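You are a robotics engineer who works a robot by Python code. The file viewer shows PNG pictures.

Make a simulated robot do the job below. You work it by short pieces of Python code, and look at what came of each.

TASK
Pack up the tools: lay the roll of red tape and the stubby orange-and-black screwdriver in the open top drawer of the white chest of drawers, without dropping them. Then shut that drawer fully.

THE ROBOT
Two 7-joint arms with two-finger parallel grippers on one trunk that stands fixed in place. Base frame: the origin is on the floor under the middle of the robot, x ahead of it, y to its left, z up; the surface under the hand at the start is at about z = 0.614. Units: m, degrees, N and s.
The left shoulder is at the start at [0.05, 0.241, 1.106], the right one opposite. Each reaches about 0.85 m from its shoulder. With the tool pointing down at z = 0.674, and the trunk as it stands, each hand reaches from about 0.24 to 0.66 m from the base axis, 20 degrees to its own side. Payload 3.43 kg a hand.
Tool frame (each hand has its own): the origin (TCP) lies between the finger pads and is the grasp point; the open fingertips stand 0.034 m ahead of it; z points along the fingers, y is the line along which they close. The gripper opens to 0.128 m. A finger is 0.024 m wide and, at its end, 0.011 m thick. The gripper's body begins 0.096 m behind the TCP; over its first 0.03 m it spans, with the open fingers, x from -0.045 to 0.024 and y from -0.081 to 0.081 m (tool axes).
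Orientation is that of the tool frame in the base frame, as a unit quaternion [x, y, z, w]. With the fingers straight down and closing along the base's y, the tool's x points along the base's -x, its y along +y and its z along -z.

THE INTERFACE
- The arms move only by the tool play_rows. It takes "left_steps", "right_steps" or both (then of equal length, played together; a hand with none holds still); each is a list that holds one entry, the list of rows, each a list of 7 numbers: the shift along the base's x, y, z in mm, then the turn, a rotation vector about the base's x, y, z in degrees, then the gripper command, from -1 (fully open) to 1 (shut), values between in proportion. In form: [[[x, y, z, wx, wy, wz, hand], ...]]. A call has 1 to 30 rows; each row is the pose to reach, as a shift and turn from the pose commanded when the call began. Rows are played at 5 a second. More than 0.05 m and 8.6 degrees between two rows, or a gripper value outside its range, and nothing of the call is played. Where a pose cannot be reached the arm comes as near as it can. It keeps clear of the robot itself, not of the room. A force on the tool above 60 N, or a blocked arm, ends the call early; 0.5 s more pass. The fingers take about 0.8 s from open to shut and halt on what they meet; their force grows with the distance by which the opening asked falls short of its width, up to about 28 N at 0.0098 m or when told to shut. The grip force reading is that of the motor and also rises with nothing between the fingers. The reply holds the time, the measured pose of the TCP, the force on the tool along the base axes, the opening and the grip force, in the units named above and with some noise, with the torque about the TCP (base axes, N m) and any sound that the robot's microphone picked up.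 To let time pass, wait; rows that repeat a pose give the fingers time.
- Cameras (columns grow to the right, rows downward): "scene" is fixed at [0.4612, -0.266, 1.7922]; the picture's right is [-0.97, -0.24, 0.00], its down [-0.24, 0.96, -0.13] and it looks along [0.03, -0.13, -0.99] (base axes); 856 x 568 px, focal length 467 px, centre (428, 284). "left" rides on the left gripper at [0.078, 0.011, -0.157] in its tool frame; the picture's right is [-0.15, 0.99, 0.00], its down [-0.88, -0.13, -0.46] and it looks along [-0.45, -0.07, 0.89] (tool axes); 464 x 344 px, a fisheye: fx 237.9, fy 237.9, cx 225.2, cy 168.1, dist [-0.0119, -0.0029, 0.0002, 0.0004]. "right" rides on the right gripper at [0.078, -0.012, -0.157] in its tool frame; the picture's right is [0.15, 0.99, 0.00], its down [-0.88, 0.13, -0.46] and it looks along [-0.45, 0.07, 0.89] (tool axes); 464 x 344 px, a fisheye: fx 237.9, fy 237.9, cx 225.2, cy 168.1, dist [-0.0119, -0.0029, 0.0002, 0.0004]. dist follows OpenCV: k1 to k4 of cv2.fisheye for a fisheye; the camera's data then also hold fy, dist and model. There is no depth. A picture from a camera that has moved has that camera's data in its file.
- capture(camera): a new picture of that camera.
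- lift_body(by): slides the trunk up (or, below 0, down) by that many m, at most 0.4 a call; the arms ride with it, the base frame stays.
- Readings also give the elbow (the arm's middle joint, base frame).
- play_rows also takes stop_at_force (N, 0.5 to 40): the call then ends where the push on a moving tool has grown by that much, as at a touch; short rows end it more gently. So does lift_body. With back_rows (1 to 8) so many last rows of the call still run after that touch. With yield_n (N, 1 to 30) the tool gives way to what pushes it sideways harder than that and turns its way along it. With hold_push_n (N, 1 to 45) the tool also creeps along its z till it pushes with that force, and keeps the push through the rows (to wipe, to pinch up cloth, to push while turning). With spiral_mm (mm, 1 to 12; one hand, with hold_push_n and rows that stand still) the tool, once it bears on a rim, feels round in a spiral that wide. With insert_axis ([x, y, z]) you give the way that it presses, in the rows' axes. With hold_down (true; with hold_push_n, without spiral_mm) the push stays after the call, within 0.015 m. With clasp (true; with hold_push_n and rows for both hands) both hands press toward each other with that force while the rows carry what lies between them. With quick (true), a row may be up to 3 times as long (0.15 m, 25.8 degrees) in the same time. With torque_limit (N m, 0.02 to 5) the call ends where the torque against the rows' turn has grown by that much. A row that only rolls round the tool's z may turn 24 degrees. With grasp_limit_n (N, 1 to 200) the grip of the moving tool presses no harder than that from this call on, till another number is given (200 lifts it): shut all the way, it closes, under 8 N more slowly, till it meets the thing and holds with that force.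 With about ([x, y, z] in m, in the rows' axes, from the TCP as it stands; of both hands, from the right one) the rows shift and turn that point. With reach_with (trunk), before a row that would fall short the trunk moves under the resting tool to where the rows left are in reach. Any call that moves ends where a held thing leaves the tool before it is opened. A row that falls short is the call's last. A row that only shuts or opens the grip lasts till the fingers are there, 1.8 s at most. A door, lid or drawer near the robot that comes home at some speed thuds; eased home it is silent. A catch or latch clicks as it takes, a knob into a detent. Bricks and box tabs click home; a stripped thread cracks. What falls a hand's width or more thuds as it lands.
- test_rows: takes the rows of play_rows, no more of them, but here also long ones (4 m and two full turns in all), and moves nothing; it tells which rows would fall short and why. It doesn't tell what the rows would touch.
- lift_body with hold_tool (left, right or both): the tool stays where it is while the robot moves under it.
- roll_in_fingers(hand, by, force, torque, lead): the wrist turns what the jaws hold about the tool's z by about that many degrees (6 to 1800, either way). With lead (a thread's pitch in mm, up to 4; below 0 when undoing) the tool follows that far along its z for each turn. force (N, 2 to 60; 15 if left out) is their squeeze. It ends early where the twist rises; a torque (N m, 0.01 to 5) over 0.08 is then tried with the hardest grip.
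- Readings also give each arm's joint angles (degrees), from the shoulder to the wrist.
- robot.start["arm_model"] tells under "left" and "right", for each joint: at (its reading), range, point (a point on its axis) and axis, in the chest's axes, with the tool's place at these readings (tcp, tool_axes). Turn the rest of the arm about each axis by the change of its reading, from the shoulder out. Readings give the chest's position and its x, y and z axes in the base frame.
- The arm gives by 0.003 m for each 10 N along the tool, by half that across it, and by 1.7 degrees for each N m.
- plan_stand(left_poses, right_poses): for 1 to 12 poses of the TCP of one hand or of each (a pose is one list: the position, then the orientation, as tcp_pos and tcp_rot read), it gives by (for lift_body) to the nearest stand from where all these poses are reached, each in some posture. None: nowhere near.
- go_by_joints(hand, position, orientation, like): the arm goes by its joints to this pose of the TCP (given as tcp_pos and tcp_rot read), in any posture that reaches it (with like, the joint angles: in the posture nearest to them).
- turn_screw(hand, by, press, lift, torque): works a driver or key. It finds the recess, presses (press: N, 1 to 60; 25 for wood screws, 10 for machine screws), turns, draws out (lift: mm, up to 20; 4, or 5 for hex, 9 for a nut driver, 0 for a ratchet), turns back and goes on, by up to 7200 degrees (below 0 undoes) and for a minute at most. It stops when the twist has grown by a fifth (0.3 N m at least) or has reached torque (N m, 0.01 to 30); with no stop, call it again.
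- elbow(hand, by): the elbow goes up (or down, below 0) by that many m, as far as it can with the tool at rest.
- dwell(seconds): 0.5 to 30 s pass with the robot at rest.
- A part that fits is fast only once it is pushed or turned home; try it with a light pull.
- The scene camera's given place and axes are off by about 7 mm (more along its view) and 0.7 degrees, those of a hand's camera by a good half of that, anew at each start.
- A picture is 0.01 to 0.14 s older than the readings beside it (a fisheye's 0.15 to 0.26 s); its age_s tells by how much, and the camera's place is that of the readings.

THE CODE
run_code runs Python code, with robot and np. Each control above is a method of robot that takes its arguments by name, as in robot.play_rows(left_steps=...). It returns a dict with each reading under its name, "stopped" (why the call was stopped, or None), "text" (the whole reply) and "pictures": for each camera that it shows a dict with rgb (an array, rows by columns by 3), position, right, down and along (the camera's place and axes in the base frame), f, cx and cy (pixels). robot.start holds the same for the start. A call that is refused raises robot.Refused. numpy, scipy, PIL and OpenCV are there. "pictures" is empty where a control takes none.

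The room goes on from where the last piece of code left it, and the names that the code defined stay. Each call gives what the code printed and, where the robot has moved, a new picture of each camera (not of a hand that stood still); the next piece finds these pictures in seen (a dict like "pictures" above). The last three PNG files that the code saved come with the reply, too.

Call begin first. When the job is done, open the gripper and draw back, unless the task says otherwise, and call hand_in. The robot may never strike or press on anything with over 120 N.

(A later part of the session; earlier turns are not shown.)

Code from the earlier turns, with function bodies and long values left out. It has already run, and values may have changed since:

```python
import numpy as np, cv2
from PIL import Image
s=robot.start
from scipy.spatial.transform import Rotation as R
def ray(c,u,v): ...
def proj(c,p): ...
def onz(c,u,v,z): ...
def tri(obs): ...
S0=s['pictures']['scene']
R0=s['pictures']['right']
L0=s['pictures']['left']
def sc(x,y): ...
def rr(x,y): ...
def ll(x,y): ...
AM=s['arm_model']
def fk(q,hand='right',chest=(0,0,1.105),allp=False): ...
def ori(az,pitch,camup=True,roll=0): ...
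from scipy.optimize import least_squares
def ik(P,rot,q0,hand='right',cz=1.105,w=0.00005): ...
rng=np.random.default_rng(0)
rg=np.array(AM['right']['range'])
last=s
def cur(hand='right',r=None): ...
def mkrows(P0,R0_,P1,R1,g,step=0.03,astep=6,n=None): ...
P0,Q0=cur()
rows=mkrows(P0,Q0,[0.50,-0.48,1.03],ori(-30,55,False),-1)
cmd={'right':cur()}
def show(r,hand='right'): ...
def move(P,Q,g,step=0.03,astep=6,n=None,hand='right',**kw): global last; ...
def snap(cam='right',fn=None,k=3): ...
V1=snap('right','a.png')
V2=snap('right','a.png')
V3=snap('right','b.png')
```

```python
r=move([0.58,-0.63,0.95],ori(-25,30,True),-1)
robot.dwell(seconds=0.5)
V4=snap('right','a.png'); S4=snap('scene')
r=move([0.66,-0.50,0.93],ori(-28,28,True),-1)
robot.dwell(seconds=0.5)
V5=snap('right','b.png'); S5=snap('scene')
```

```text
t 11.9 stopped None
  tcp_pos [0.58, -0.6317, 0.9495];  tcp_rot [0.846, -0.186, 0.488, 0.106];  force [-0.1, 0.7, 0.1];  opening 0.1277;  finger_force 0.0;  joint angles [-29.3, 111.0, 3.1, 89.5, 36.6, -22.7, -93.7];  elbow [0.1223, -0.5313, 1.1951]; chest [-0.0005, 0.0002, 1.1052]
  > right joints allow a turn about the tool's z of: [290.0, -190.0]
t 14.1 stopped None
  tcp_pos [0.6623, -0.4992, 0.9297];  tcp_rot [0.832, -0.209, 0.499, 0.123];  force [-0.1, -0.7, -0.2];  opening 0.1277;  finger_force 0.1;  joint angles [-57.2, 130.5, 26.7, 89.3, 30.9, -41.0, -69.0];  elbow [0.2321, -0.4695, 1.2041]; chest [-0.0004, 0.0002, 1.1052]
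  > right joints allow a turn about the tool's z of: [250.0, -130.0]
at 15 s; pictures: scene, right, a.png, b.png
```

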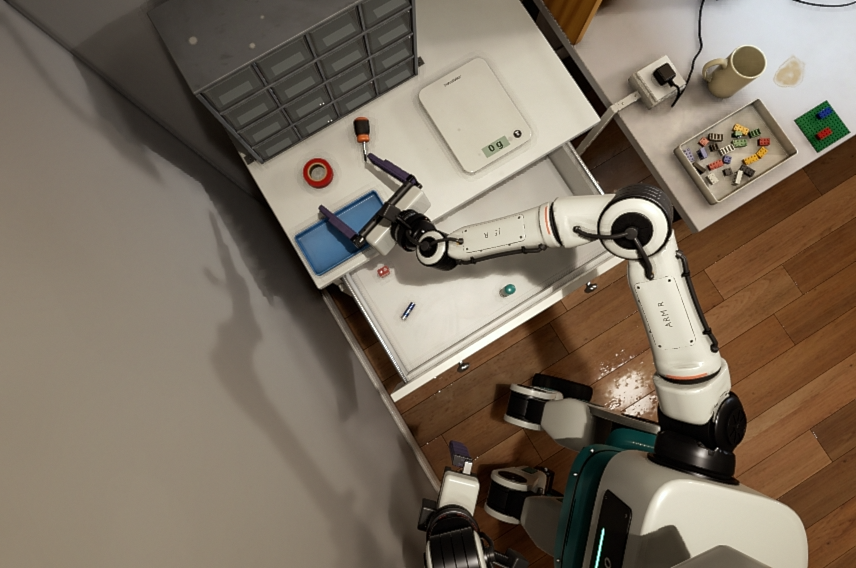

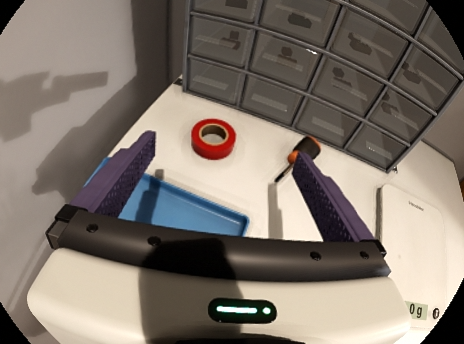

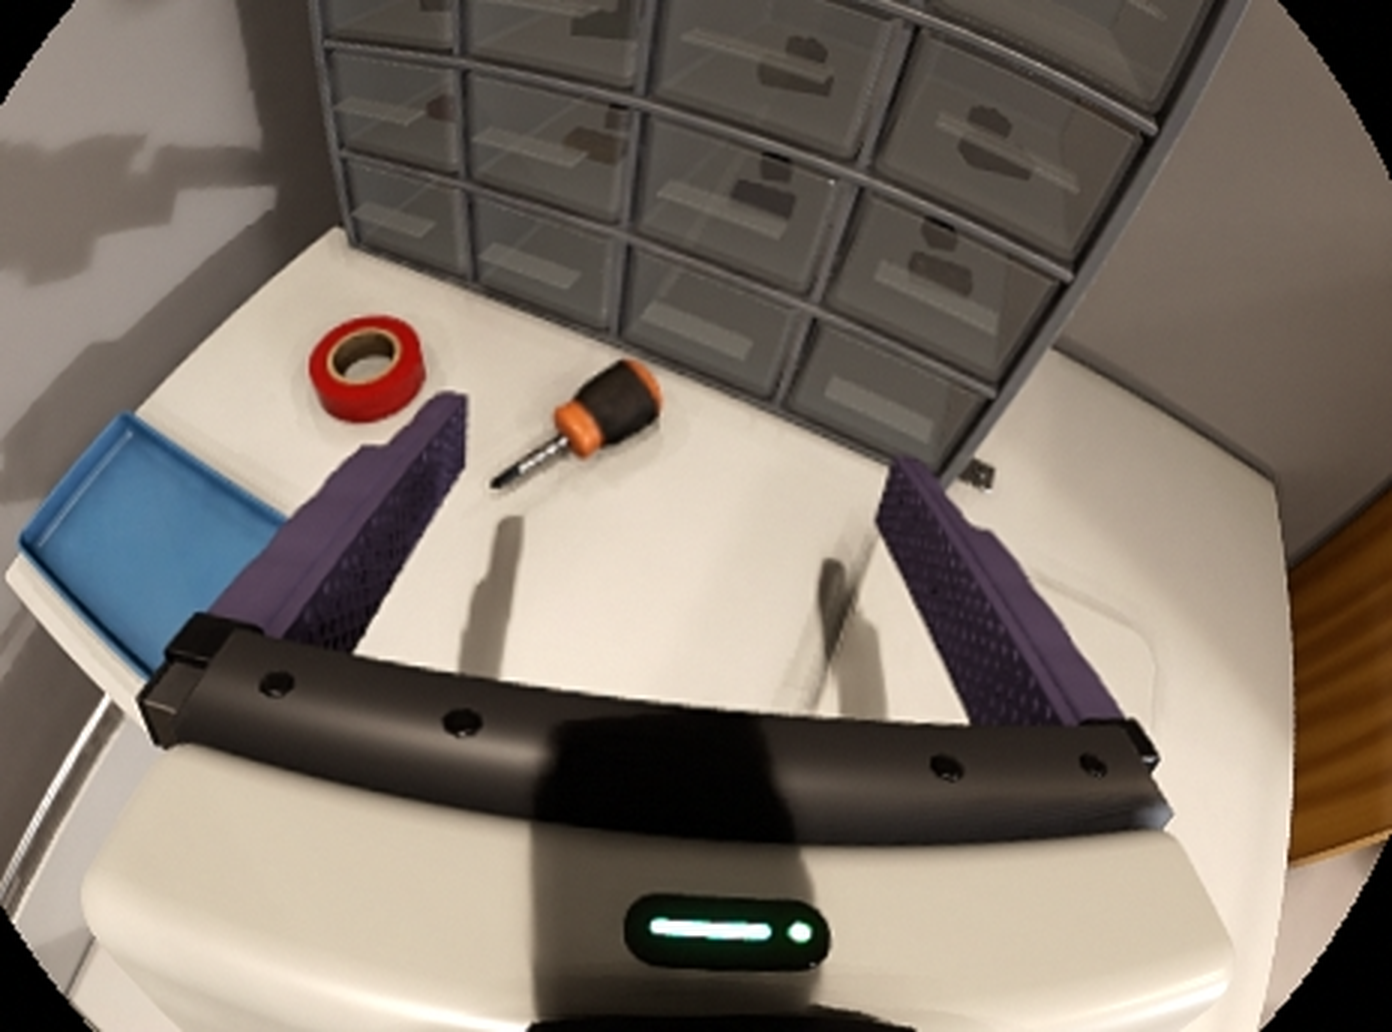

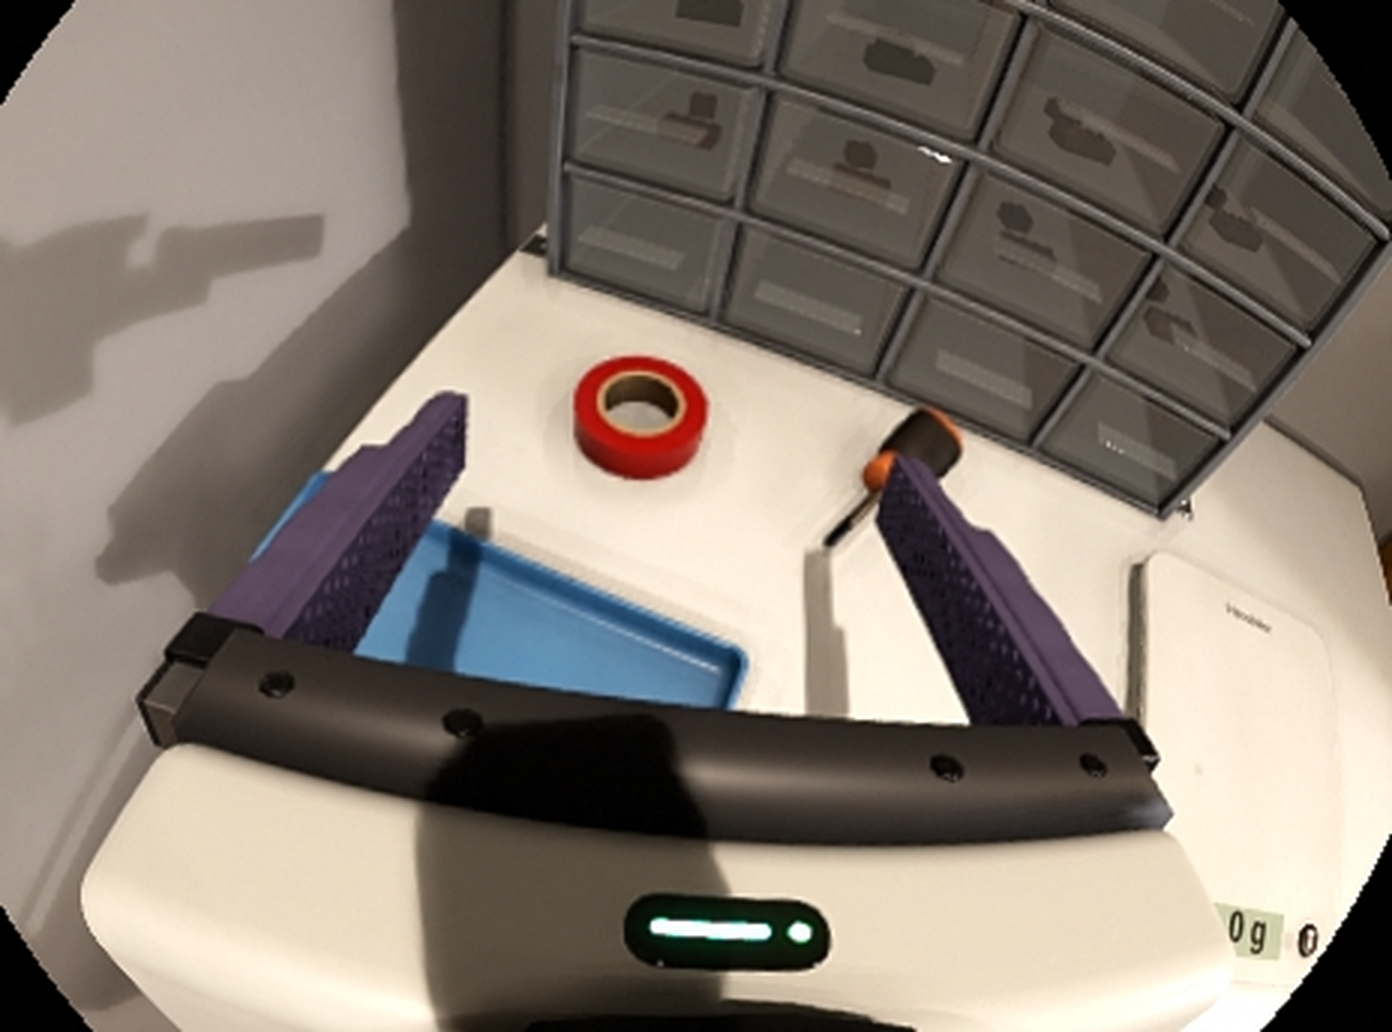

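```python
CAM={'S':S0,'L0':L0,'R0':R0,'V1':V1,'V2':V2,'V3':V3,'V4':V4,'V5':V5}
OBS={
'tape':{'S':(413,515),'V1':(765,466),'V2':(502,387),'V3':(562,309),'V4':(364,356),'V5':(641,404)},
'sdtip':{'S':(557,484),'V1':(651,390),'V2':(584,276),'V3':(688,402),'V4':(491,487),'V5':(825,546)},
'sdcollar':{'S':(549,413),'V1':(598,423),'V2':(541,219),'V3':(742,356),'V4':(579,428)},
'cornerL':{'S':(417,868),'V1':(1096,342),'V2':(682,688),'V3':(244,520),'V4':(6,577)},
'cornerR':{'S':(1261,358),'R0':(70,98),'V3':(1243,878)},
'backR':{'V1':(113,422),'V3':(1226,381),'V4':(1274,481),'V5':(1361,487)},
'orgR':{'S':(712,225),'V3':(986,390),'V5':(1162,519),'V1':(357,396)},
'orgL':{'S':(245,490),'V3':(503,217),'V4':(352,248),'V5':(551,276),'V1':(812,523)},
'screwR':{'S':(722,184),'V3':(1009,380),'V4':(979,474),'V1':(333,404)},
'button':{'S':(1013,401),'R0':(124,353),'V1':(181,131),'V5':(1307,939)},
'logo':{'S':(818,242),'R0':(87,555),'V1':(283,348),'V3':(1052,469),'V5':(1249,618)},
'tray2':{'S':(582,571),'V1':(720,345),'V2':(645,355),'V3':(622,466),'V5':(747,654)},
'tray3':{'S':(653,688),'V1':(801,224),'V2':(781,440),'V3':(558,618)},
'tray1':{'S':(346,713),'V1':(970,443),'V2':(558,585),'V3':(349,367),'V4':(126,413)},
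'tray4':{'S':(413,827),'V1':(1064,368),'V2':(652,668),'V3':(268,486),'V4':(20,541)},
'eraser':{'S':(1118,628),'R0':(364,113),'L0':(50,280),'V2':(1248,52)},
'ptip':{'S':(963,686),'R0':(443,257),'L0':(128,366),'V2':(1144,184)},
'pend':{'S':(768,726),'R0':(513,440),'L0':(226,493),'V2':(977,327)},
'batt':{'S':(685,932),'R0':(721,496)},
'die':{'S':(610,815),'R0':(620,573),'V1':(902,79)},
'knobL':{'S':(850,1100),'R0':(895,364),'L0':(405,318)},
'knobR':{'S':(1232,862),'L0':(97,106)},
'frontL':{'S':(643,1205),'L0':(565,540)},
'frontL2':{'S':(632,1185),'L0':(553,557)},
'glue':{'S':(991,865),'R0':(634,231),'V2':(1269,415)},
'orgTR':{'V3':(1202,68),'S':(703,-60)} ,
}
del OBS['orgTR']
def px(n,p):
    return np.array([(p[0]+.5)/3-.5+(180 if n=='S' else 0),(p[1]+.5)/3-.5])
def adj(c,e):
    M=np.array([c['right'],c['down'],c['along']]).T
    U,_,Vt=np.linalg.svd(M); M=U@Vt
    M2=M@R.from_rotvec(e[3:6]).as_matrix()
    d=dict(c); d['position']=np.array(c['position'])+M@e[:3]; d['right'],d['down'],d['along']=M2.T
    return d
def grp(n): return 0 if n.startswith('S') else (1 if n.startswith('L') else 2)
def bundle():
    global E,PT
    names=list(OBS)
    x0=np.r_[np.zeros(18),np.concatenate([tri([(CAM[n],*px(n,p)) for n,p in OBS[k].items()])[0] for k in names])]
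    sig=np.r_[[.007,.007,.012]+[.012]*3,[.004]*3+[.007]*3,[.004]*3+[.007]*3]
    def f(x):
        cs={n:adj(c,x[6*grp(n):6*grp(n)+6]) for n,c in CAM.items()}
        out=[x[:18]/sig]
        for i,k in enumerate(names):
            for n,p in OBS[k].items():
                out.append((proj(cs[n],x[18+3*i:21+3*i])-px(n,p))/0.7)
        return np.concatenate(out)
    r=least_squares(f,x0,loss='soft_l1',x_scale=0.01)
    x=r.x;E=x[:18].reshape(3,6);PT={k:x[18+3*i:21+3*i] for i,k in enumerate(names)}
    print(np.c_[E[:,:3]*1000,np.degrees(E[:,3:])].round(2))
    for k in names:
        print(k,PT[k].round(4),{n:round(float(np.linalg.norm(proj(adj(CAM[n],E[grp(n)]),PT[k])-px(n,p))),1) for n,p in OBS[k].items()})
bundle()
```

```text
[[ -4.63  -1.51 -14.78  -1.42   0.13   0.25]
 [  0.93   1.32   0.91  -0.28  -0.02  -0.05]
 [ -1.2   -0.56  -7.4    0.54   0.09  -0.22]]
tape [ 0.7758 -0.544   0.8388] {'S': 0.4, 'V1': 0.3, 'V2': 1.2, 'V3': 0.4, 'V4': 0.3, 'V5': 0.3}
sdtip [ 0.6836 -0.5946  0.8277] {'S': 0.3, 'V1': 0.3, 'V2': 0.8, 'V3': 0.7, 'V4': 0.7, 'V5': 0.3}
sdcollar [ 0.701  -0.6423  0.8337] {'S': 0.4, 'V1': 0.1, 'V2': 0.3, 'V3': 0.2, 'V4': 0.5}
cornerL [ 0.7132 -0.3033  0.8167] {'S': 0.7, 'V1': 1.5, 'V2': 0.6, 'V3': 0.6, 'V4': 0.2}
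cornerR [ 0.2038 -0.8099  0.8199] {'S': 1.8, 'R0': 1.5, 'V3': 1.6}
backR [ 0.5435 -1.1528  0.8209] {'V1': 0.3, 'V3': 0.4, 'V4': 0.1, 'V5': 0.8}
orgR [ 0.6233 -0.8167  0.8236] {'S': 0.4, 'V3': 0.4, 'V5': 0.6, 'V1': 0.2}
orgL [ 0.9051 -0.5389  0.8202] {'S': 0.2, 'V3': 0.4, 'V4': 0.5, 'V5': 0.3, 'V1': 0.2}
screwR [ 0.6253 -0.8493  0.8215] {'S': 0.8, 'V3': 0.3, 'V4': 0.7, 'V1': 0.3}
button [ 0.3782 -0.73    0.8386] {'S': 0.5, 'R0': 0.2, 'V1': 0.3, 'V5': 0.2}
logo [ 0.543  -0.812   0.8396] {'S': 0.4, 'R0': 0.2, 'V1': 0.3, 'V3': 0.7, 'V5': 0.6}
tray2 [ 0.6492 -0.5348  0.8349] {'S': 0.1, 'V1': 0.9, 'V2': 0.1, 'V3': 0.3, 'V5': 0.8}
tray3 [ 0.5811 -0.4669  0.8248] {'S': 0.4, 'V1': 1.0, 'V2': 0.4, 'V3': 0.8}
tray1 [ 0.7856 -0.3962  0.8353] {'S': 0.4, 'V1': 0.7, 'V2': 0.2, 'V3': 0.5, 'V4': 0.3}
tray4 [ 0.7188 -0.3289  0.8338] {'S': 0.2, 'V1': 0.2, 'V2': 0.5, 'V3': 0.7, 'V4': 0.6}
eraser [ 0.2242 -0.6567  0.6161] {'S': 0.2, 'R0': 0.4, 'L0': 0.1, 'V2': 0.1}
ptip [ 0.3443 -0.5755  0.6118] {'S': 0.1, 'R0': 0.3, 'L0': 0.3, 'V2': 0.4}
pend [ 0.5012 -0.5     0.614 ] {'S': 0.3, 'R0': 0.4, 'L0': 0.3, 'V2': 0.7}
batt [ 0.5272 -0.3103  0.6158] {'S': 0.1, 'R0': 0.1}
die [ 0.6116 -0.3905  0.6331] {'S': 0.1, 'R0': 0.2, 'V1': 0.2}
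knobL [ 0.3637 -0.2117  0.6958] {'S': 1.1, 'R0': 0.5, 'L0': 0.4}
knobR [ 0.1079 -0.467   0.6829] {'S': 0.2, 'L0': 0.3}
frontL [ 0.5004 -0.1091  0.7937] {'S': 0.1, 'L0': 0.1}
frontL2 [ 0.5118 -0.12    0.7922] {'S': 0.2, 'L0': 0.2}
glue [ 0.2999 -0.4147  0.703 ] {'S': 0.5, 'R0': 0.4, 'V2': 0.5}
at 15 s; pictures: none, as the robot has not moved
```

```python
def A(c,g=2): return adj(c,E[g])
P,Q=cmd['right']; P=np.array(last['right_tcp_pos']); Q=R.from_quat(last['right_tcp_rot'])
for x in (0.012,-0.012):
    for y in (-0.064,0.064):
        p=P+Q.apply([x,y,0.034]); print(x,y,((proj(A(V5),p)+.5)*3-.5).round(0),((proj(V5,p)+.5)*3-.5).round(0))
def Z(n,p,z): 
    return onz(A(CAM[n],grp(n)),*px(n,p),z)
a=Z('V5',(574,404),0.839);b=Z('V5',(709,404),0.839);print('tape d',np.linalg.norm(a-b),(a+b)/2)
a=Z('S',(369,515),0.839);b=Z('S',(459,515),0.839);print('tape d',np.linalg.norm(a-b),(a+b)/2)
for n,p in dict(butt=(543,351),l=(521,372),r=(568,372),l2=(528,398),r2=(568,398),collar=(550,426),tip=(557,484)).items(): print(n,Z('S',p,0.836).round(4))
def crop(c,u,v,w,h,k,fn):
    im=Image.fromarray(c['rgb']).crop((u-w,v-h,u+w,v+h)).resize((2*w*k,2*h*k),Image.BICUBIC); im.save(fn)
crop(S0,345,150,50,45,10,'a.png')
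crop(V4,190,140,45,35,12,'b.png')
```

```text
0.012 -0.064 [472. 395.] [462. 383.]
0.012 0.064 [890. 456.] [894. 445.]
-0.012 -0.064 [469. 468.] [459. 459.]
-0.012 0.064 [870. 524.] [874. 515.]
tape d 0.06293526312793939 [ 0.77570863 -0.54411345  0.839     ]
tape d 0.0641508627113404 [ 0.77493018 -0.54481471  0.839     ]
butt [ 0.717  -0.6863  0.836 ]
l [ 0.7285 -0.6671  0.836 ]
r [ 0.6955 -0.6752  0.836 ]
l2 [ 0.7187 -0.6494  0.836 ]
r2 [ 0.6906 -0.6562  0.836 ]
collar [ 0.698  -0.6328  0.836 ]
tip [ 0.6823 -0.5921  0.836 ]
at 15 s; pictures: a.png, b.png
```

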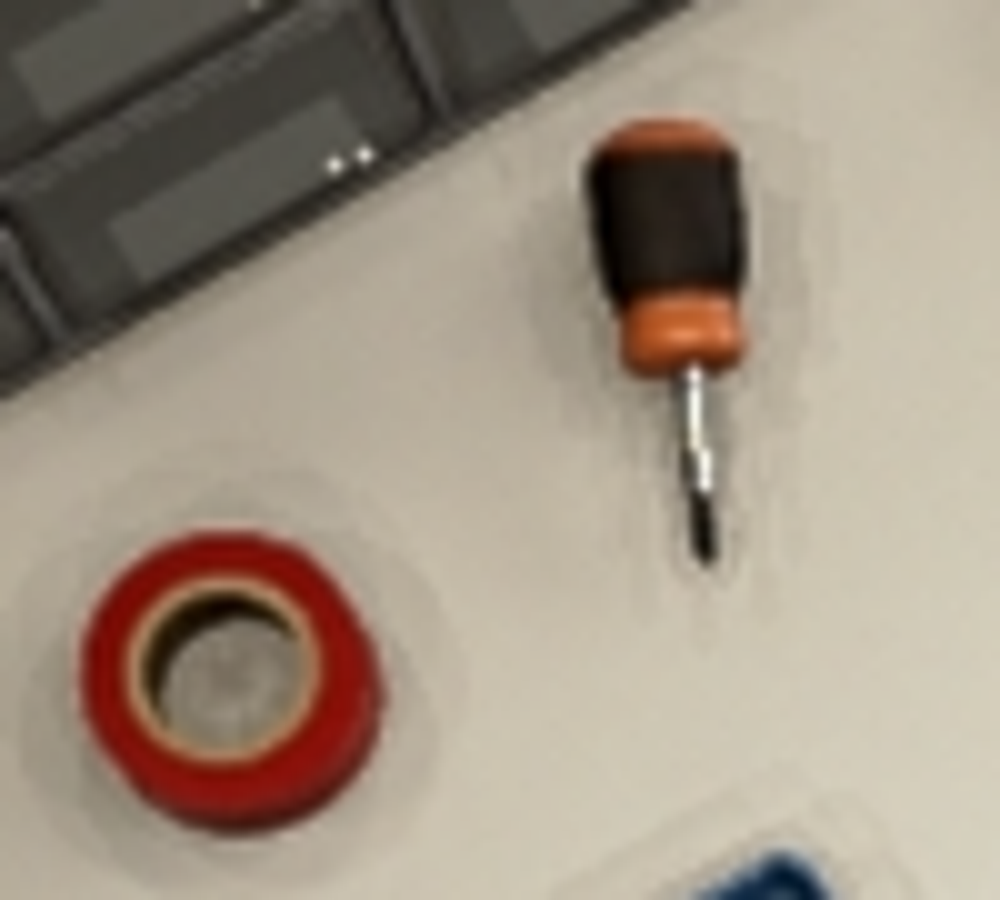

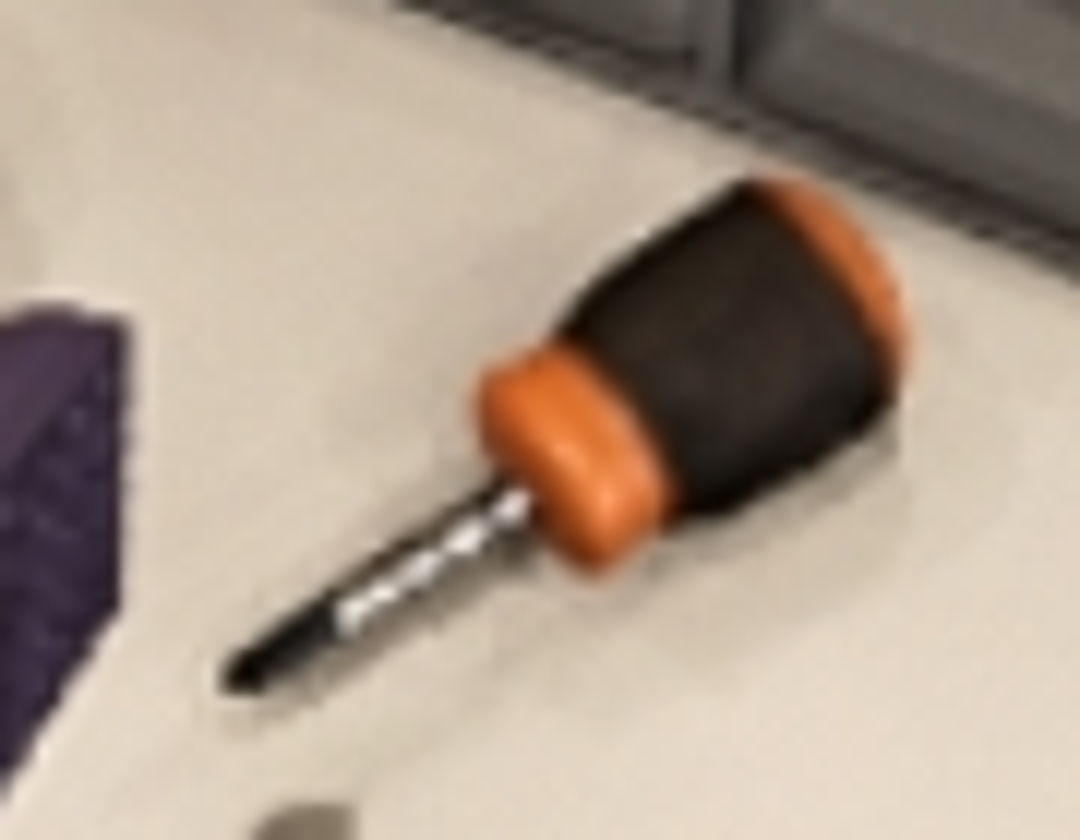

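```python
r=robot.lift_body(by=-0.10,hold_tool='right'); last=r; show(r); print(r['left_tcp_pos'],r['left_force'],r['left_elbow'])
cmd['right']=(cur()[0],cmd['right'][1])
din=np.array([0.7046,-0.7096,0]); wv=np.array([0.7096,0.7046,0])
def DW(d,w,z): return d*din+w*wv+np.array([0,0,z])
def dw(p): p=np.array(p); return np.array([p@din,p@wv,p[2]]).round(4)
def gopen(o): return 1-2*o/0.128
def test(P,Q,g=-1,hand='right'):
    rows=mkrows(*cmd[hand],P,Q,g); print(robot.test_rows(**{hand+'_steps':[rows]})['text'])
az=-25;Qt=ori(az,35); h=np.array([np.cos(np.radians(az)),np.sin(np.radians(az)),0])
Pt=np.array([0.7757,-0.544,0.8523])-0.018*h
test(Pt+[0,0,0.05],Qt); test(Pt,Qt)
for k,v in PT.items(): print(k,dw(v))
```

```text
t 16.7 stopped None
  tcp_pos [0.662, -0.4986, 0.9312];  tcp_rot [0.832, -0.209, 0.499, 0.123];  force [-0.8, 0.4, 0.3];  opening 0.1277;  finger_force 0.0;  joint angles [-42.4, 131.5, 23.7, 90.3, 48.7, -40.6, -85.9];  elbow [0.2077, -0.4678, 1.1492]; chest [0.0, -0.0002, 1.0088]
[0.3719, -0.022, 0.909] [0.0, -0.4, 0.1] [0.2396, 0.2247, 1.2527]
every row is in reach
right hand would fall short: row 5 (row 5: joint 1, 2 at its end (1 is at the shoulder); short by 0.01 m and 1.0 degrees; another posture of the arm reaches the last pose; with reach_with the robot looks for a place from which the rows are in reach)
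tape [0.9326 0.1672 0.8388]
sdtip [0.9036 0.0662 0.8277]
sdcollar [0.9497 0.0449 0.8337]
cornerL [0.7178 0.2924 0.8167]
cornerR [ 0.7183 -0.4261  0.8199]
backR [ 1.201  -0.4266  0.8209]
orgR [ 1.0187 -0.1332  0.8236]
orgL [1.0202 0.2626 0.8202]
screwR [ 1.0432 -0.1547  0.8215]
button [ 0.7845 -0.246   0.8386]
logo [ 0.9588 -0.1869  0.8396]
tray2 [0.8369 0.0839 0.8349]
tray3 [0.7408 0.0833 0.8248]
tray1 [0.8346 0.2783 0.8353]
tray4 [0.7399 0.2784 0.8338]
eraser [ 0.624  -0.3036  0.6161]
ptip [ 0.651  -0.1611  0.6118]
pend [0.7079 0.0033 0.614 ]
batt [0.5916 0.1554 0.6158]
die [0.7081 0.1589 0.6331]
knobL [0.4065 0.1089 0.6958]
knobR [ 0.4074 -0.2525  0.6829]
frontL [0.4299 0.2782 0.7937]
frontL2 [0.4458 0.2786 0.7922]
glue [ 0.5056 -0.0794  0.703 ]
at 17 s; pictures: scene, left
```

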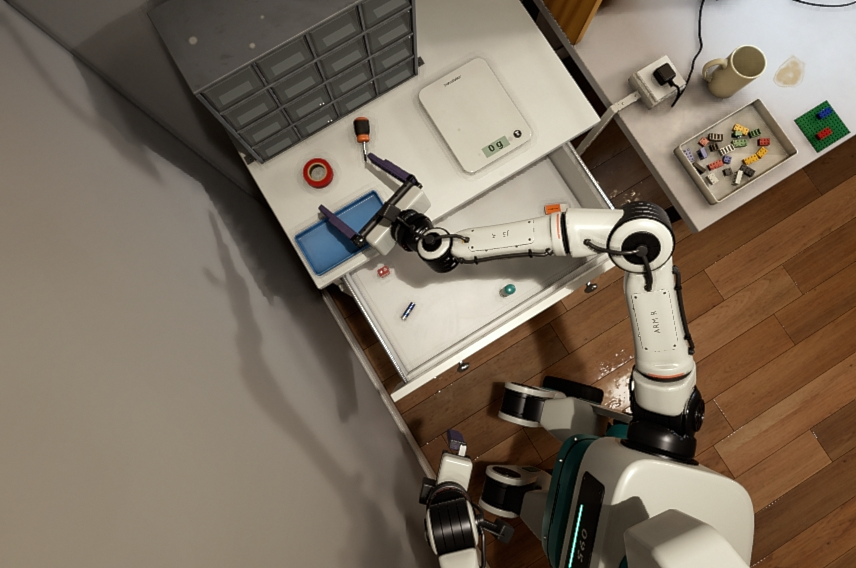

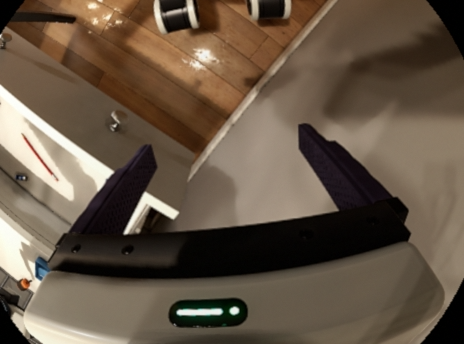

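```python
def hv(az): return np.array([np.cos(np.radians(az)),np.sin(np.radians(az)),0])
poses={'tape':(Pt,Qt),'sd':(np.array([0.710,-0.665,0.852])-0.012*hv(-55),ori(-55,30)),
 'mid':(DW(0.775,-0.015,0.8523)-0.018*hv(-40),ori(-40,35)),'mid2':(DW(0.775,-0.015,0.857),ori(-45,72)),'drawer':(DW(0.60,0.04,0.65),ori(-45,72)),'drawer2':(DW(0.57,-0.2,0.65),ori(-45,72))}
for cz in (1.009,0.96):
  print('cz',cz)
  for k,(P,Q) in poses.items():
    for q0 in (last['right_joint angles'],[80,50,-80,70,40,-40,-130],[80,50,-80,70,-130,40,50]):
        q,e1,e2=ik(P,Q,q0,cz=cz,w=2e-5); print(k,q,e1,e2,fk(q,'right',(0,0,cz),True)[2][3].round(3))
```

```text
cz 1.009
tape [ -65.5  146.5   18.6   52.9   93.2  -17.  -118.5] 0.0108 1.1 [ 0.296 -0.407  1.1  ]
tape [  82.8   44.4  -78.2   46.8   49.6  -44.1 -139.7] 0.0 0.0 [ 0.284 -0.444  0.984]
tape [  84.1   44.6  -81.3   46.8 -128.8   43.4   41.2] 0.0 0.0 [ 0.284 -0.445  0.988]
sd [-65.5 146.5   9.4  51.6  78.3 -31.4 -83.8] 0.0194 3.35 [ 0.295 -0.41   1.099]
sd [  83.    42.7  -81.8   37.    30.4  -54.2 -111.5] 0.0 0.0 [ 0.29  -0.437  0.982]
sd [  84.4   42.8  -85.7   37.  -147.2   53.7   69.5] 0.0 0.0 [ 0.29  -0.437  0.987]
mid [-24.2 114.8   4.8 112.4  40.  -55.4 -78.6] 0.0 0.0 [ 0.122 -0.522  1.121]
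mid [  77.8   84.4  -81.   112.4   34.1  -70.7 -101. ] 0.0 0.0 [ 0.099 -0.548  1.001]
mid [  77.9   84.4  -81.2  112.4 -145.9   70.6   79. ] 0.0 0.0 [ 0.099 -0.548  1.001]
mid2 [ -47.8  120.4   37.7   72.7   99.5  -71.1 -129.6] 0.0 0.01 [ 0.185 -0.502  1.11 ]
mid2 [  89.2   66.5  -74.8   72.7   71.5  -92.  -131.3] 0.0 0.0 [ 0.191 -0.518  1.012]
mid2 [  90.8   66.6  -77.2   72.7 -107.6   91.3   48.9] 0.0 0.0 [ 0.191 -0.518  1.015]
drawer [-60.8 129.9  22.  108.5  71.5 -45.4 -72.6] 0.0 0.0 [ 0.238 -0.474  1.093]
drawer [ 67.9  68.7 -88.7 108.5  57.2 -74.1 -88.2] 0.0 0.0 [ 0.172 -0.523  0.96 ]
drawer [  68.7   68.7  -89.7  108.5 -122.6   73.9   91.9] 0.0 0.0 [ 0.172 -0.523  0.961]
drawer2 [-15.5 123.  -48.2 122.8  38.4 -20.  -63.7] 0.0 0.01 [ 0.105 -0.509  1.156]
drawer2 [  64.4  111.  -100.8  122.8   56.9  -48.7 -107.4] 0.0 0.0 [-0.035 -0.538  1.046]
drawer2 [  64.4  111.  -100.8  122.8 -123.1   48.6   72.6] 0.0 0.0 [-0.035 -0.538  1.046]
cz 0.96
tape [ -65.5  145.1   29.1   46.7  100.5  -26.1 -134.5] 0.0001 0.02 [ 0.294 -0.411  1.052]
tape [  87.5   44.2  -76.8   46.7   51.6  -49.  -143.8] 0.0 0.0 [ 0.286 -0.443  0.954]
tape [  88.8   44.4  -80.1   46.7 -126.6   48.2   37. ] 0.0 0.0 [ 0.285 -0.444  0.958]
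sd [-65.5 146.5  15.9  44.5  84.8 -37.1 -97.1] 0.0072 1.45 [ 0.296 -0.408  1.051]
sd [  88.    43.1  -81.2   37.8   32.2  -57.8 -116.4] 0.0 0.0 [ 0.29  -0.439  0.955]
sd [  89.4   43.3  -85.1   37.8 -145.3   57.2   64.6] 0.0 0.0 [ 0.289 -0.439  0.959]
mid [-1.510e+01  1.213e+02 -1.000e-01  1.123e+02  4.960e+01 -5.270e+01
 -8.240e+01] 0.0 0.0 [ 0.111 -0.506  1.11 ]
mid [  82.8   84.2  -77.1  112.3   39.8  -75.6 -107.6] 0.0 0.0 [ 0.101 -0.548  0.958]
mid [  83.    84.2  -77.4  112.3 -140.2   75.6   72.4] 0.0 0.0 [ 0.101 -0.548  0.958]
mid2 [ -44.3  122.1   39.9   69.5  100.8  -77.4 -132.3] 0.0 0.01 [ 0.184 -0.497  1.075]
mid2 [  94.7   64.1  -73.    69.4   70.5  -98.4 -133.9] 0.0 0.0 [ 0.202 -0.512  0.978]
mid2 [  96.4   64.3  -75.7   69.4 -108.3   97.6   46.4] 0.0 0.0 [ 0.2   -0.512  0.982]
drawer [-51.3 127.5  21.2 111.9  77.7 -50.6 -78.6] 0.0 0.0 [ 0.213 -0.483  1.067]
drawer [ 73.3  70.9 -86.5 111.9  62.  -80.1 -90.3] 0.0 0.0 [ 0.165 -0.528  0.927]
drawer [  74.1   70.9  -87.5  111.9 -117.8   79.8   89.8] 0.0 0.0 [ 0.166 -0.528  0.928]
drawer2 [-11.4 133.4 -50.9 126.6  50.5 -14.2 -71.9] 0.0 0.01 [ 0.102 -0.477  1.155]
drawer2 [  67.7  116.3  -94.   126.6   65.2  -56.1 -114.6] 0.0 0.0 [-0.061 -0.528  1.004]
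drawer2 [  67.3  116.3  -93.8  126.5 -114.7   55.9   65.5] 0.0 0.0 [-0.061 -0.528  1.005]
at 17 s; pictures: none, as the robot has not moved
```

```python
Pm=np.array([0.52,-0.52,0.97]);Qm=ori(-35,33)
r=move(Pm,Qm,-1)
q0=np.array(r['right_joint angles']); cz=r['chest position'][2]
q1,e1,e2=ik(Pm,Qm,[85,84,-80,115,35,-70,-105],cz=cz,w=2e-5); print(q1,e1,e2)
for a in np.linspace(0,1,9):
    P,T,pts=fk(q0+(q1-q0)*a,'right',(0,0,cz),True); print(P.round(3),T[:,2].round(2),pts[3].round(3),pts[5].round(3))
```

```text
t 18.2 stopped None
  tcp_pos [0.522, -0.5208, 0.9692];  tcp_rot [0.839, -0.263, 0.456, 0.142];  force [0.4, -0.3, -0.5];  opening 0.1277;  finger_force 0.1;  joint angles [-5.7, 115.4, 7.8, 114.6, 56.7, -60.5, -98.7];  elbow [0.0842, -0.521, 1.1369]; chest [-0.0006, -0.0005, 1.0043]
  > right joints allow a turn about the tool's z of: [280.0, -90.0]
[  92.4   83.   -74.3  114.9   46.2  -81.4 -115.7] 0.0 0.0
[ 0.522 -0.52   0.97 ] [ 0.69 -0.48 -0.54] [ 0.083 -0.52   1.137] [ 0.359 -0.407  1.098]
[ 0.496 -0.56   0.973] [ 0.66 -0.53 -0.54] [ 0.057 -0.53   1.118] [ 0.342 -0.435  1.1  ]
[ 0.477 -0.585  0.967] [ 0.63 -0.55 -0.55] [ 0.04  -0.538  1.094] [ 0.329 -0.455  1.096]
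[ 0.467 -0.596  0.957] [ 0.61 -0.55 -0.56] [ 0.033 -0.545  1.068] [ 0.322 -0.465  1.089]
[ 0.467 -0.595  0.946] [ 0.61 -0.54 -0.58] [ 0.035 -0.549  1.044] [ 0.322 -0.468  1.082]
[ 0.475 -0.584  0.939] [ 0.62 -0.52 -0.59] [ 0.046 -0.551  1.024] [ 0.328 -0.461  1.078]
[ 0.489 -0.565  0.94 ] [ 0.64 -0.5  -0.59] [ 0.064 -0.551  1.011] [ 0.338 -0.448  1.079]
[ 0.505 -0.543  0.951] [ 0.66 -0.48 -0.57] [ 0.085 -0.55   1.007] [ 0.349 -0.429  1.086]
[ 0.52 -0.52  0.97] [ 0.69 -0.48 -0.54] [ 0.107 -0.547  1.012] [ 0.358 -0.406  1.099]
at 18 s; pictures: scene, right
```

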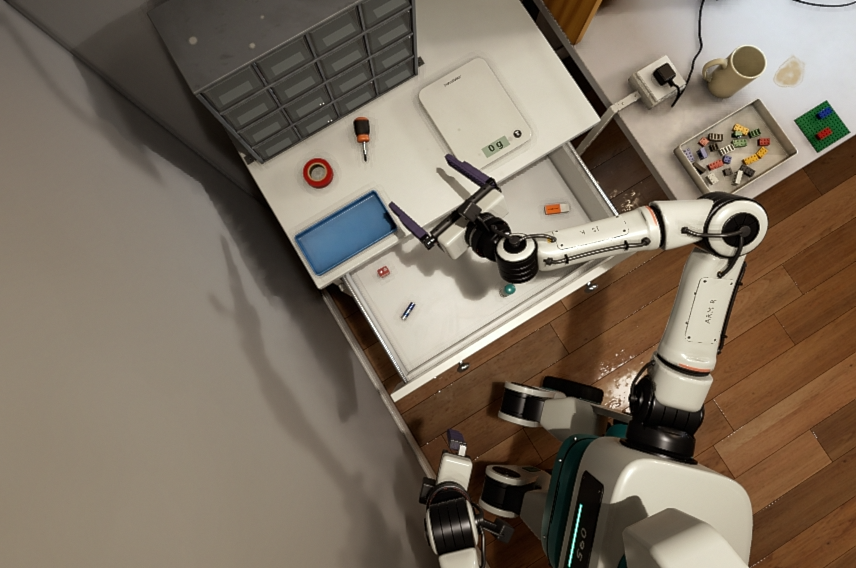

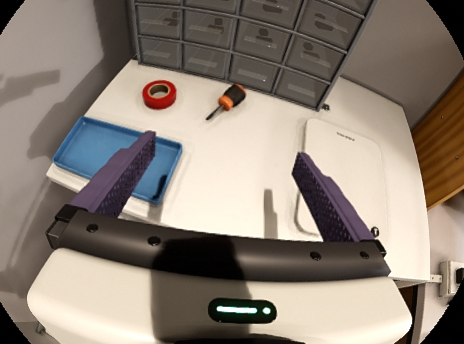

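```python
r=robot.go_by_joints(hand='right',position=[float(x) for x in Pm],orientation=[float(x) for x in Qm.as_quat()],like=[float(x) for x in q1]); last=r; show(r)
cmd['right']=(Pm,Qm)
test(Pt+[0,0,0.05],Qt); test(Pt,Qt)
```

```text
t 22.1 stopped None
  tcp_pos [0.5195, -0.5192, 0.9697];  tcp_rot [0.837, -0.265, 0.456, 0.144];  force [-0.6, -0.1, 0.5];  opening 0.1277;  finger_force 0.1;  joint angles [80.8, 82.7, -62.6, 115.2, 45.0, -82.2, -116.2];  elbow [0.1078, -0.5442, 1.0093]; chest [-0.0005, -0.0002, 1.006]
every row is in reach
every row is in reach
at 22 s; pictures: scene
```

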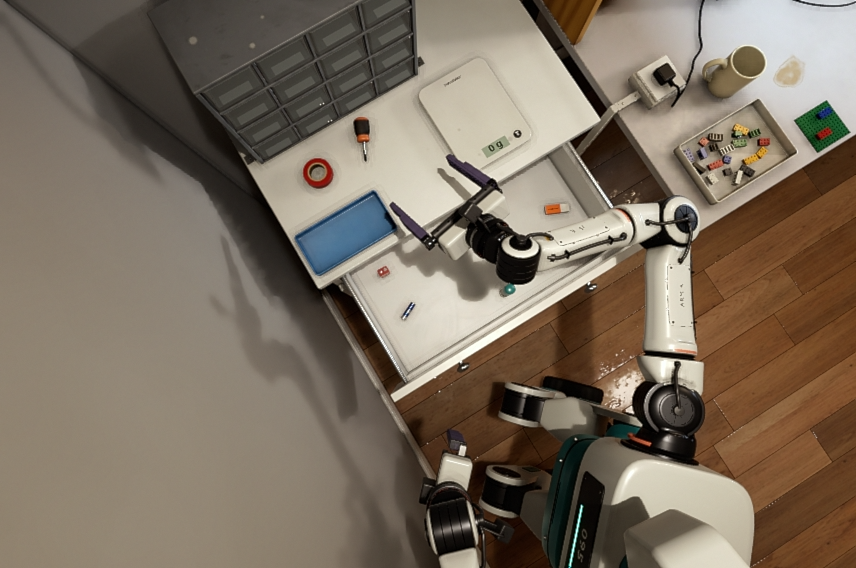

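```python
g=gopen(0.095)
r=move(Pt+[0,0,0.04]-0.01*h,Qt,g,step=0.02)
robot.dwell(seconds=0.5)
V6=snap('right','a.png')
print(((proj(A(V6),PT['tape'])+.5)*3-.5).round(0))
S6=snap('scene'); crop(S6,350,190,90,75,6,'b.png')
```

```text
t 25.2 stopped None
  tcp_pos [0.7491, -0.5318, 0.8932];  tcp_rot [0.867, -0.193, 0.449, 0.1];  force [-0.7, -0.3, 0.2];  opening 0.0949;  finger_force 0.0;  joint angles [81.1, 45.5, -64.8, 52.0, 44.1, -53.3, -144.1];  elbow [0.2786, -0.4488, 0.9774]; chest [-0.0003, -0.0011, 1.005]
  > right joints allow a turn about the tool's z of: [360.0, -30.0]
[665. 509.]
at 26 s; pictures: scene, right, a.png, b.png
```

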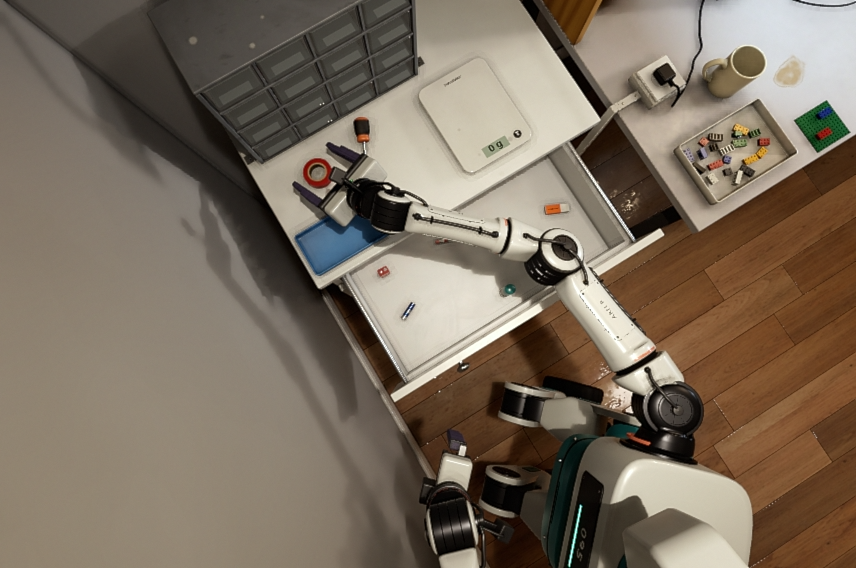

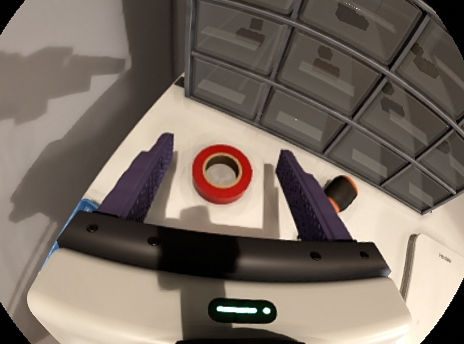

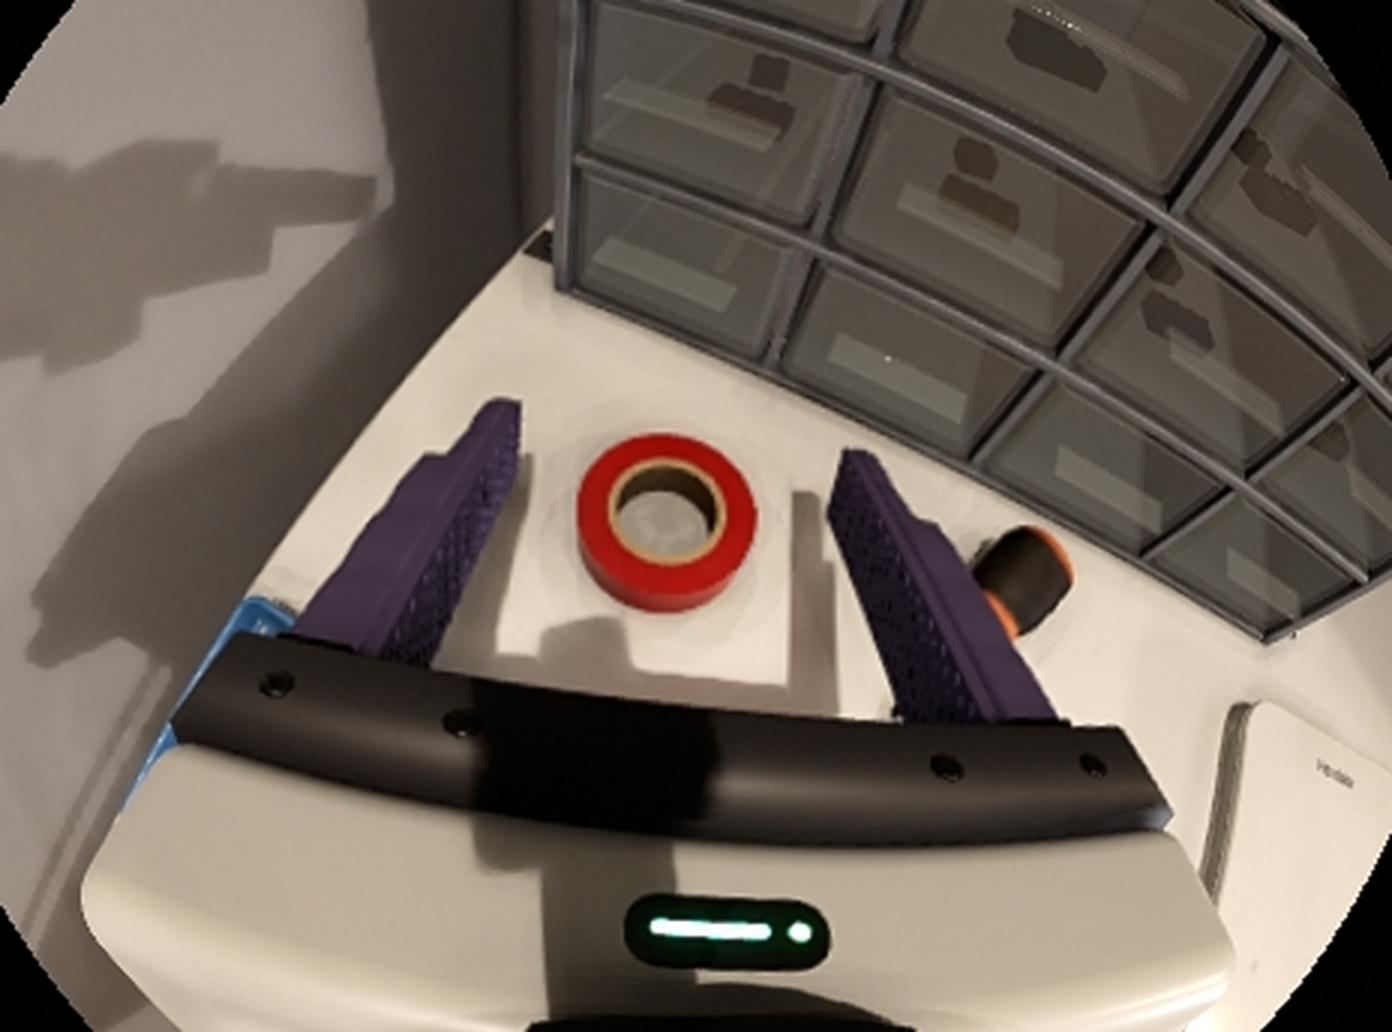

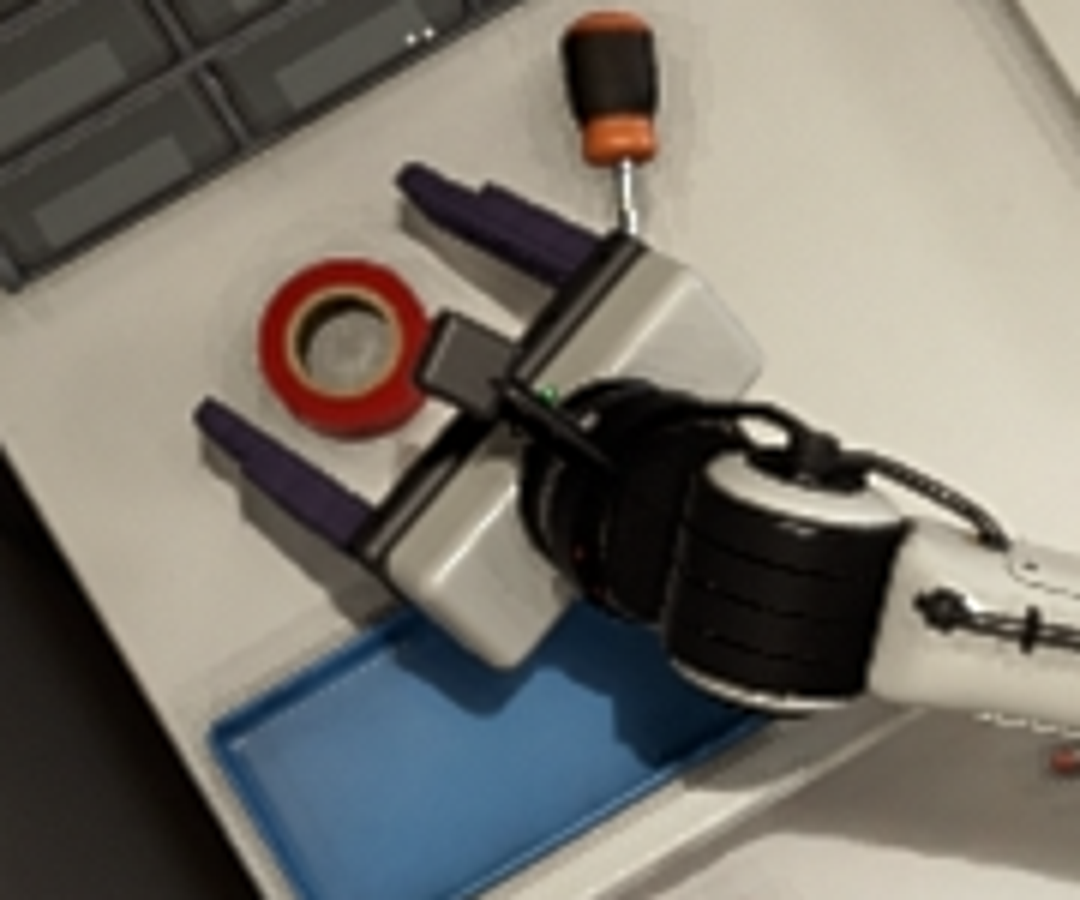

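```python
r=move(Pt+[0,0,0.012],Qt,g,step=0.01)
r=move(Pt+[0,0,-0.007],Qt,g,step=0.0015,stop_at_force=3.5)
print(Pt)
```

```text
t 26.7 stopped None
  tcp_pos [0.7569, -0.5367, 0.8642];  tcp_rot [0.866, -0.193, 0.45, 0.101];  force [0.5, 0.0, 0.6];  opening 0.0949;  finger_force 0.1;  joint angles [79.1, 43.4, -64.9, 47.3, 43.7, -49.0, -144.7];  elbow [0.2831, -0.4387, 0.9713]; chest [-0.0002, -0.0011, 1.005]
  > right joints allow a turn about the tool's z of: [360.0, -30.0]
t 29.9 stopped stopped in row 13 (right hand): the force on the tool changed by as much as was asked; the commanded pose now lies on the row's line, as far along as the tool got
  tcp_pos [0.7586, -0.5368, 0.8491];  tcp_rot [0.866, -0.192, 0.45, 0.1];  force [0.6, -0.6, 1.8];  opening 0.0949;  finger_force 0.1;  joint angles [77.6, 43.1, -65.0, 46.5, 43.1, -47.1, -143.9];  elbow [0.2849, -0.4398, 0.9608]; chest [-0.0004, -0.001, 1.0049]
  > right joints allow a turn about the tool's z of: [360.0, -30.0]
  > stopped in row 13 (right hand): the force on the tool changed by as much as was asked; the commanded pose now lies on the row's line, as far along as the tool got
[ 0.75938646 -0.53639287  0.8523    ]
at 30 s; pictures: scene, right
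```

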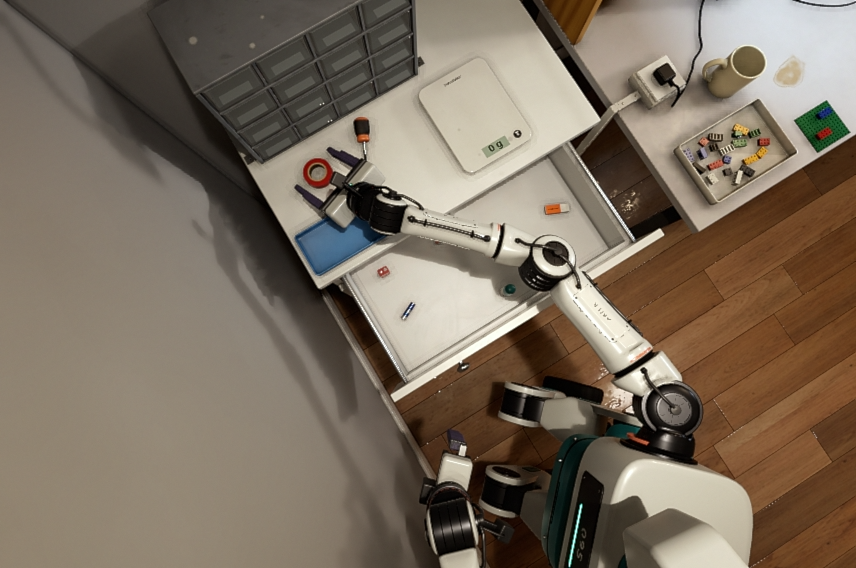

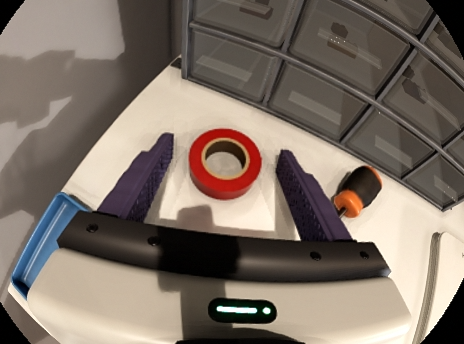

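```python
cmd['right']=(cmd['right'][0],Qt)
Pg=Pt+0.002*h; Pg[2]=0.8516
r=move(Pg,Qt,gopen(0.078),n=3)
r=move(Pg,Qt,1,n=6,grasp_limit_n=20)
V7=snap('right','a.png')
```

```text
t 30.7 stopped None
  tcp_pos [0.7615, -0.5363, 0.852];  tcp_rot [0.866, -0.192, 0.45, 0.1];  force [-0.8, 0.3, 0.3];  opening 0.0778;  finger_force 0.0;  joint angles [78.0, 42.4, -64.9, 45.5, 43.2, -47.1, -144.5];  elbow [0.2861, -0.4357, 0.9644]; chest [-0.0002, -0.001, 1.0049]
  > right joints allow a turn about the tool's z of: [360.0, -30.0]
t 32.8 stopped None
  tcp_pos [0.7614, -0.5359, 0.8517];  tcp_rot [0.866, -0.191, 0.45, 0.099];  force [1.3, -0.1, 2.2];  opening 0.06;  finger_force 19.0;  joint angles [78.1, 42.4, -64.9, 45.5, 43.3, -47.2, -144.6];  elbow [0.2875, -0.4372, 0.9641]; chest [-0.0004, -0.001, 1.005]
  > right joints allow a turn about the tool's z of: [360.0, -30.0]
at 33 s; pictures: scene, right, a.png
```

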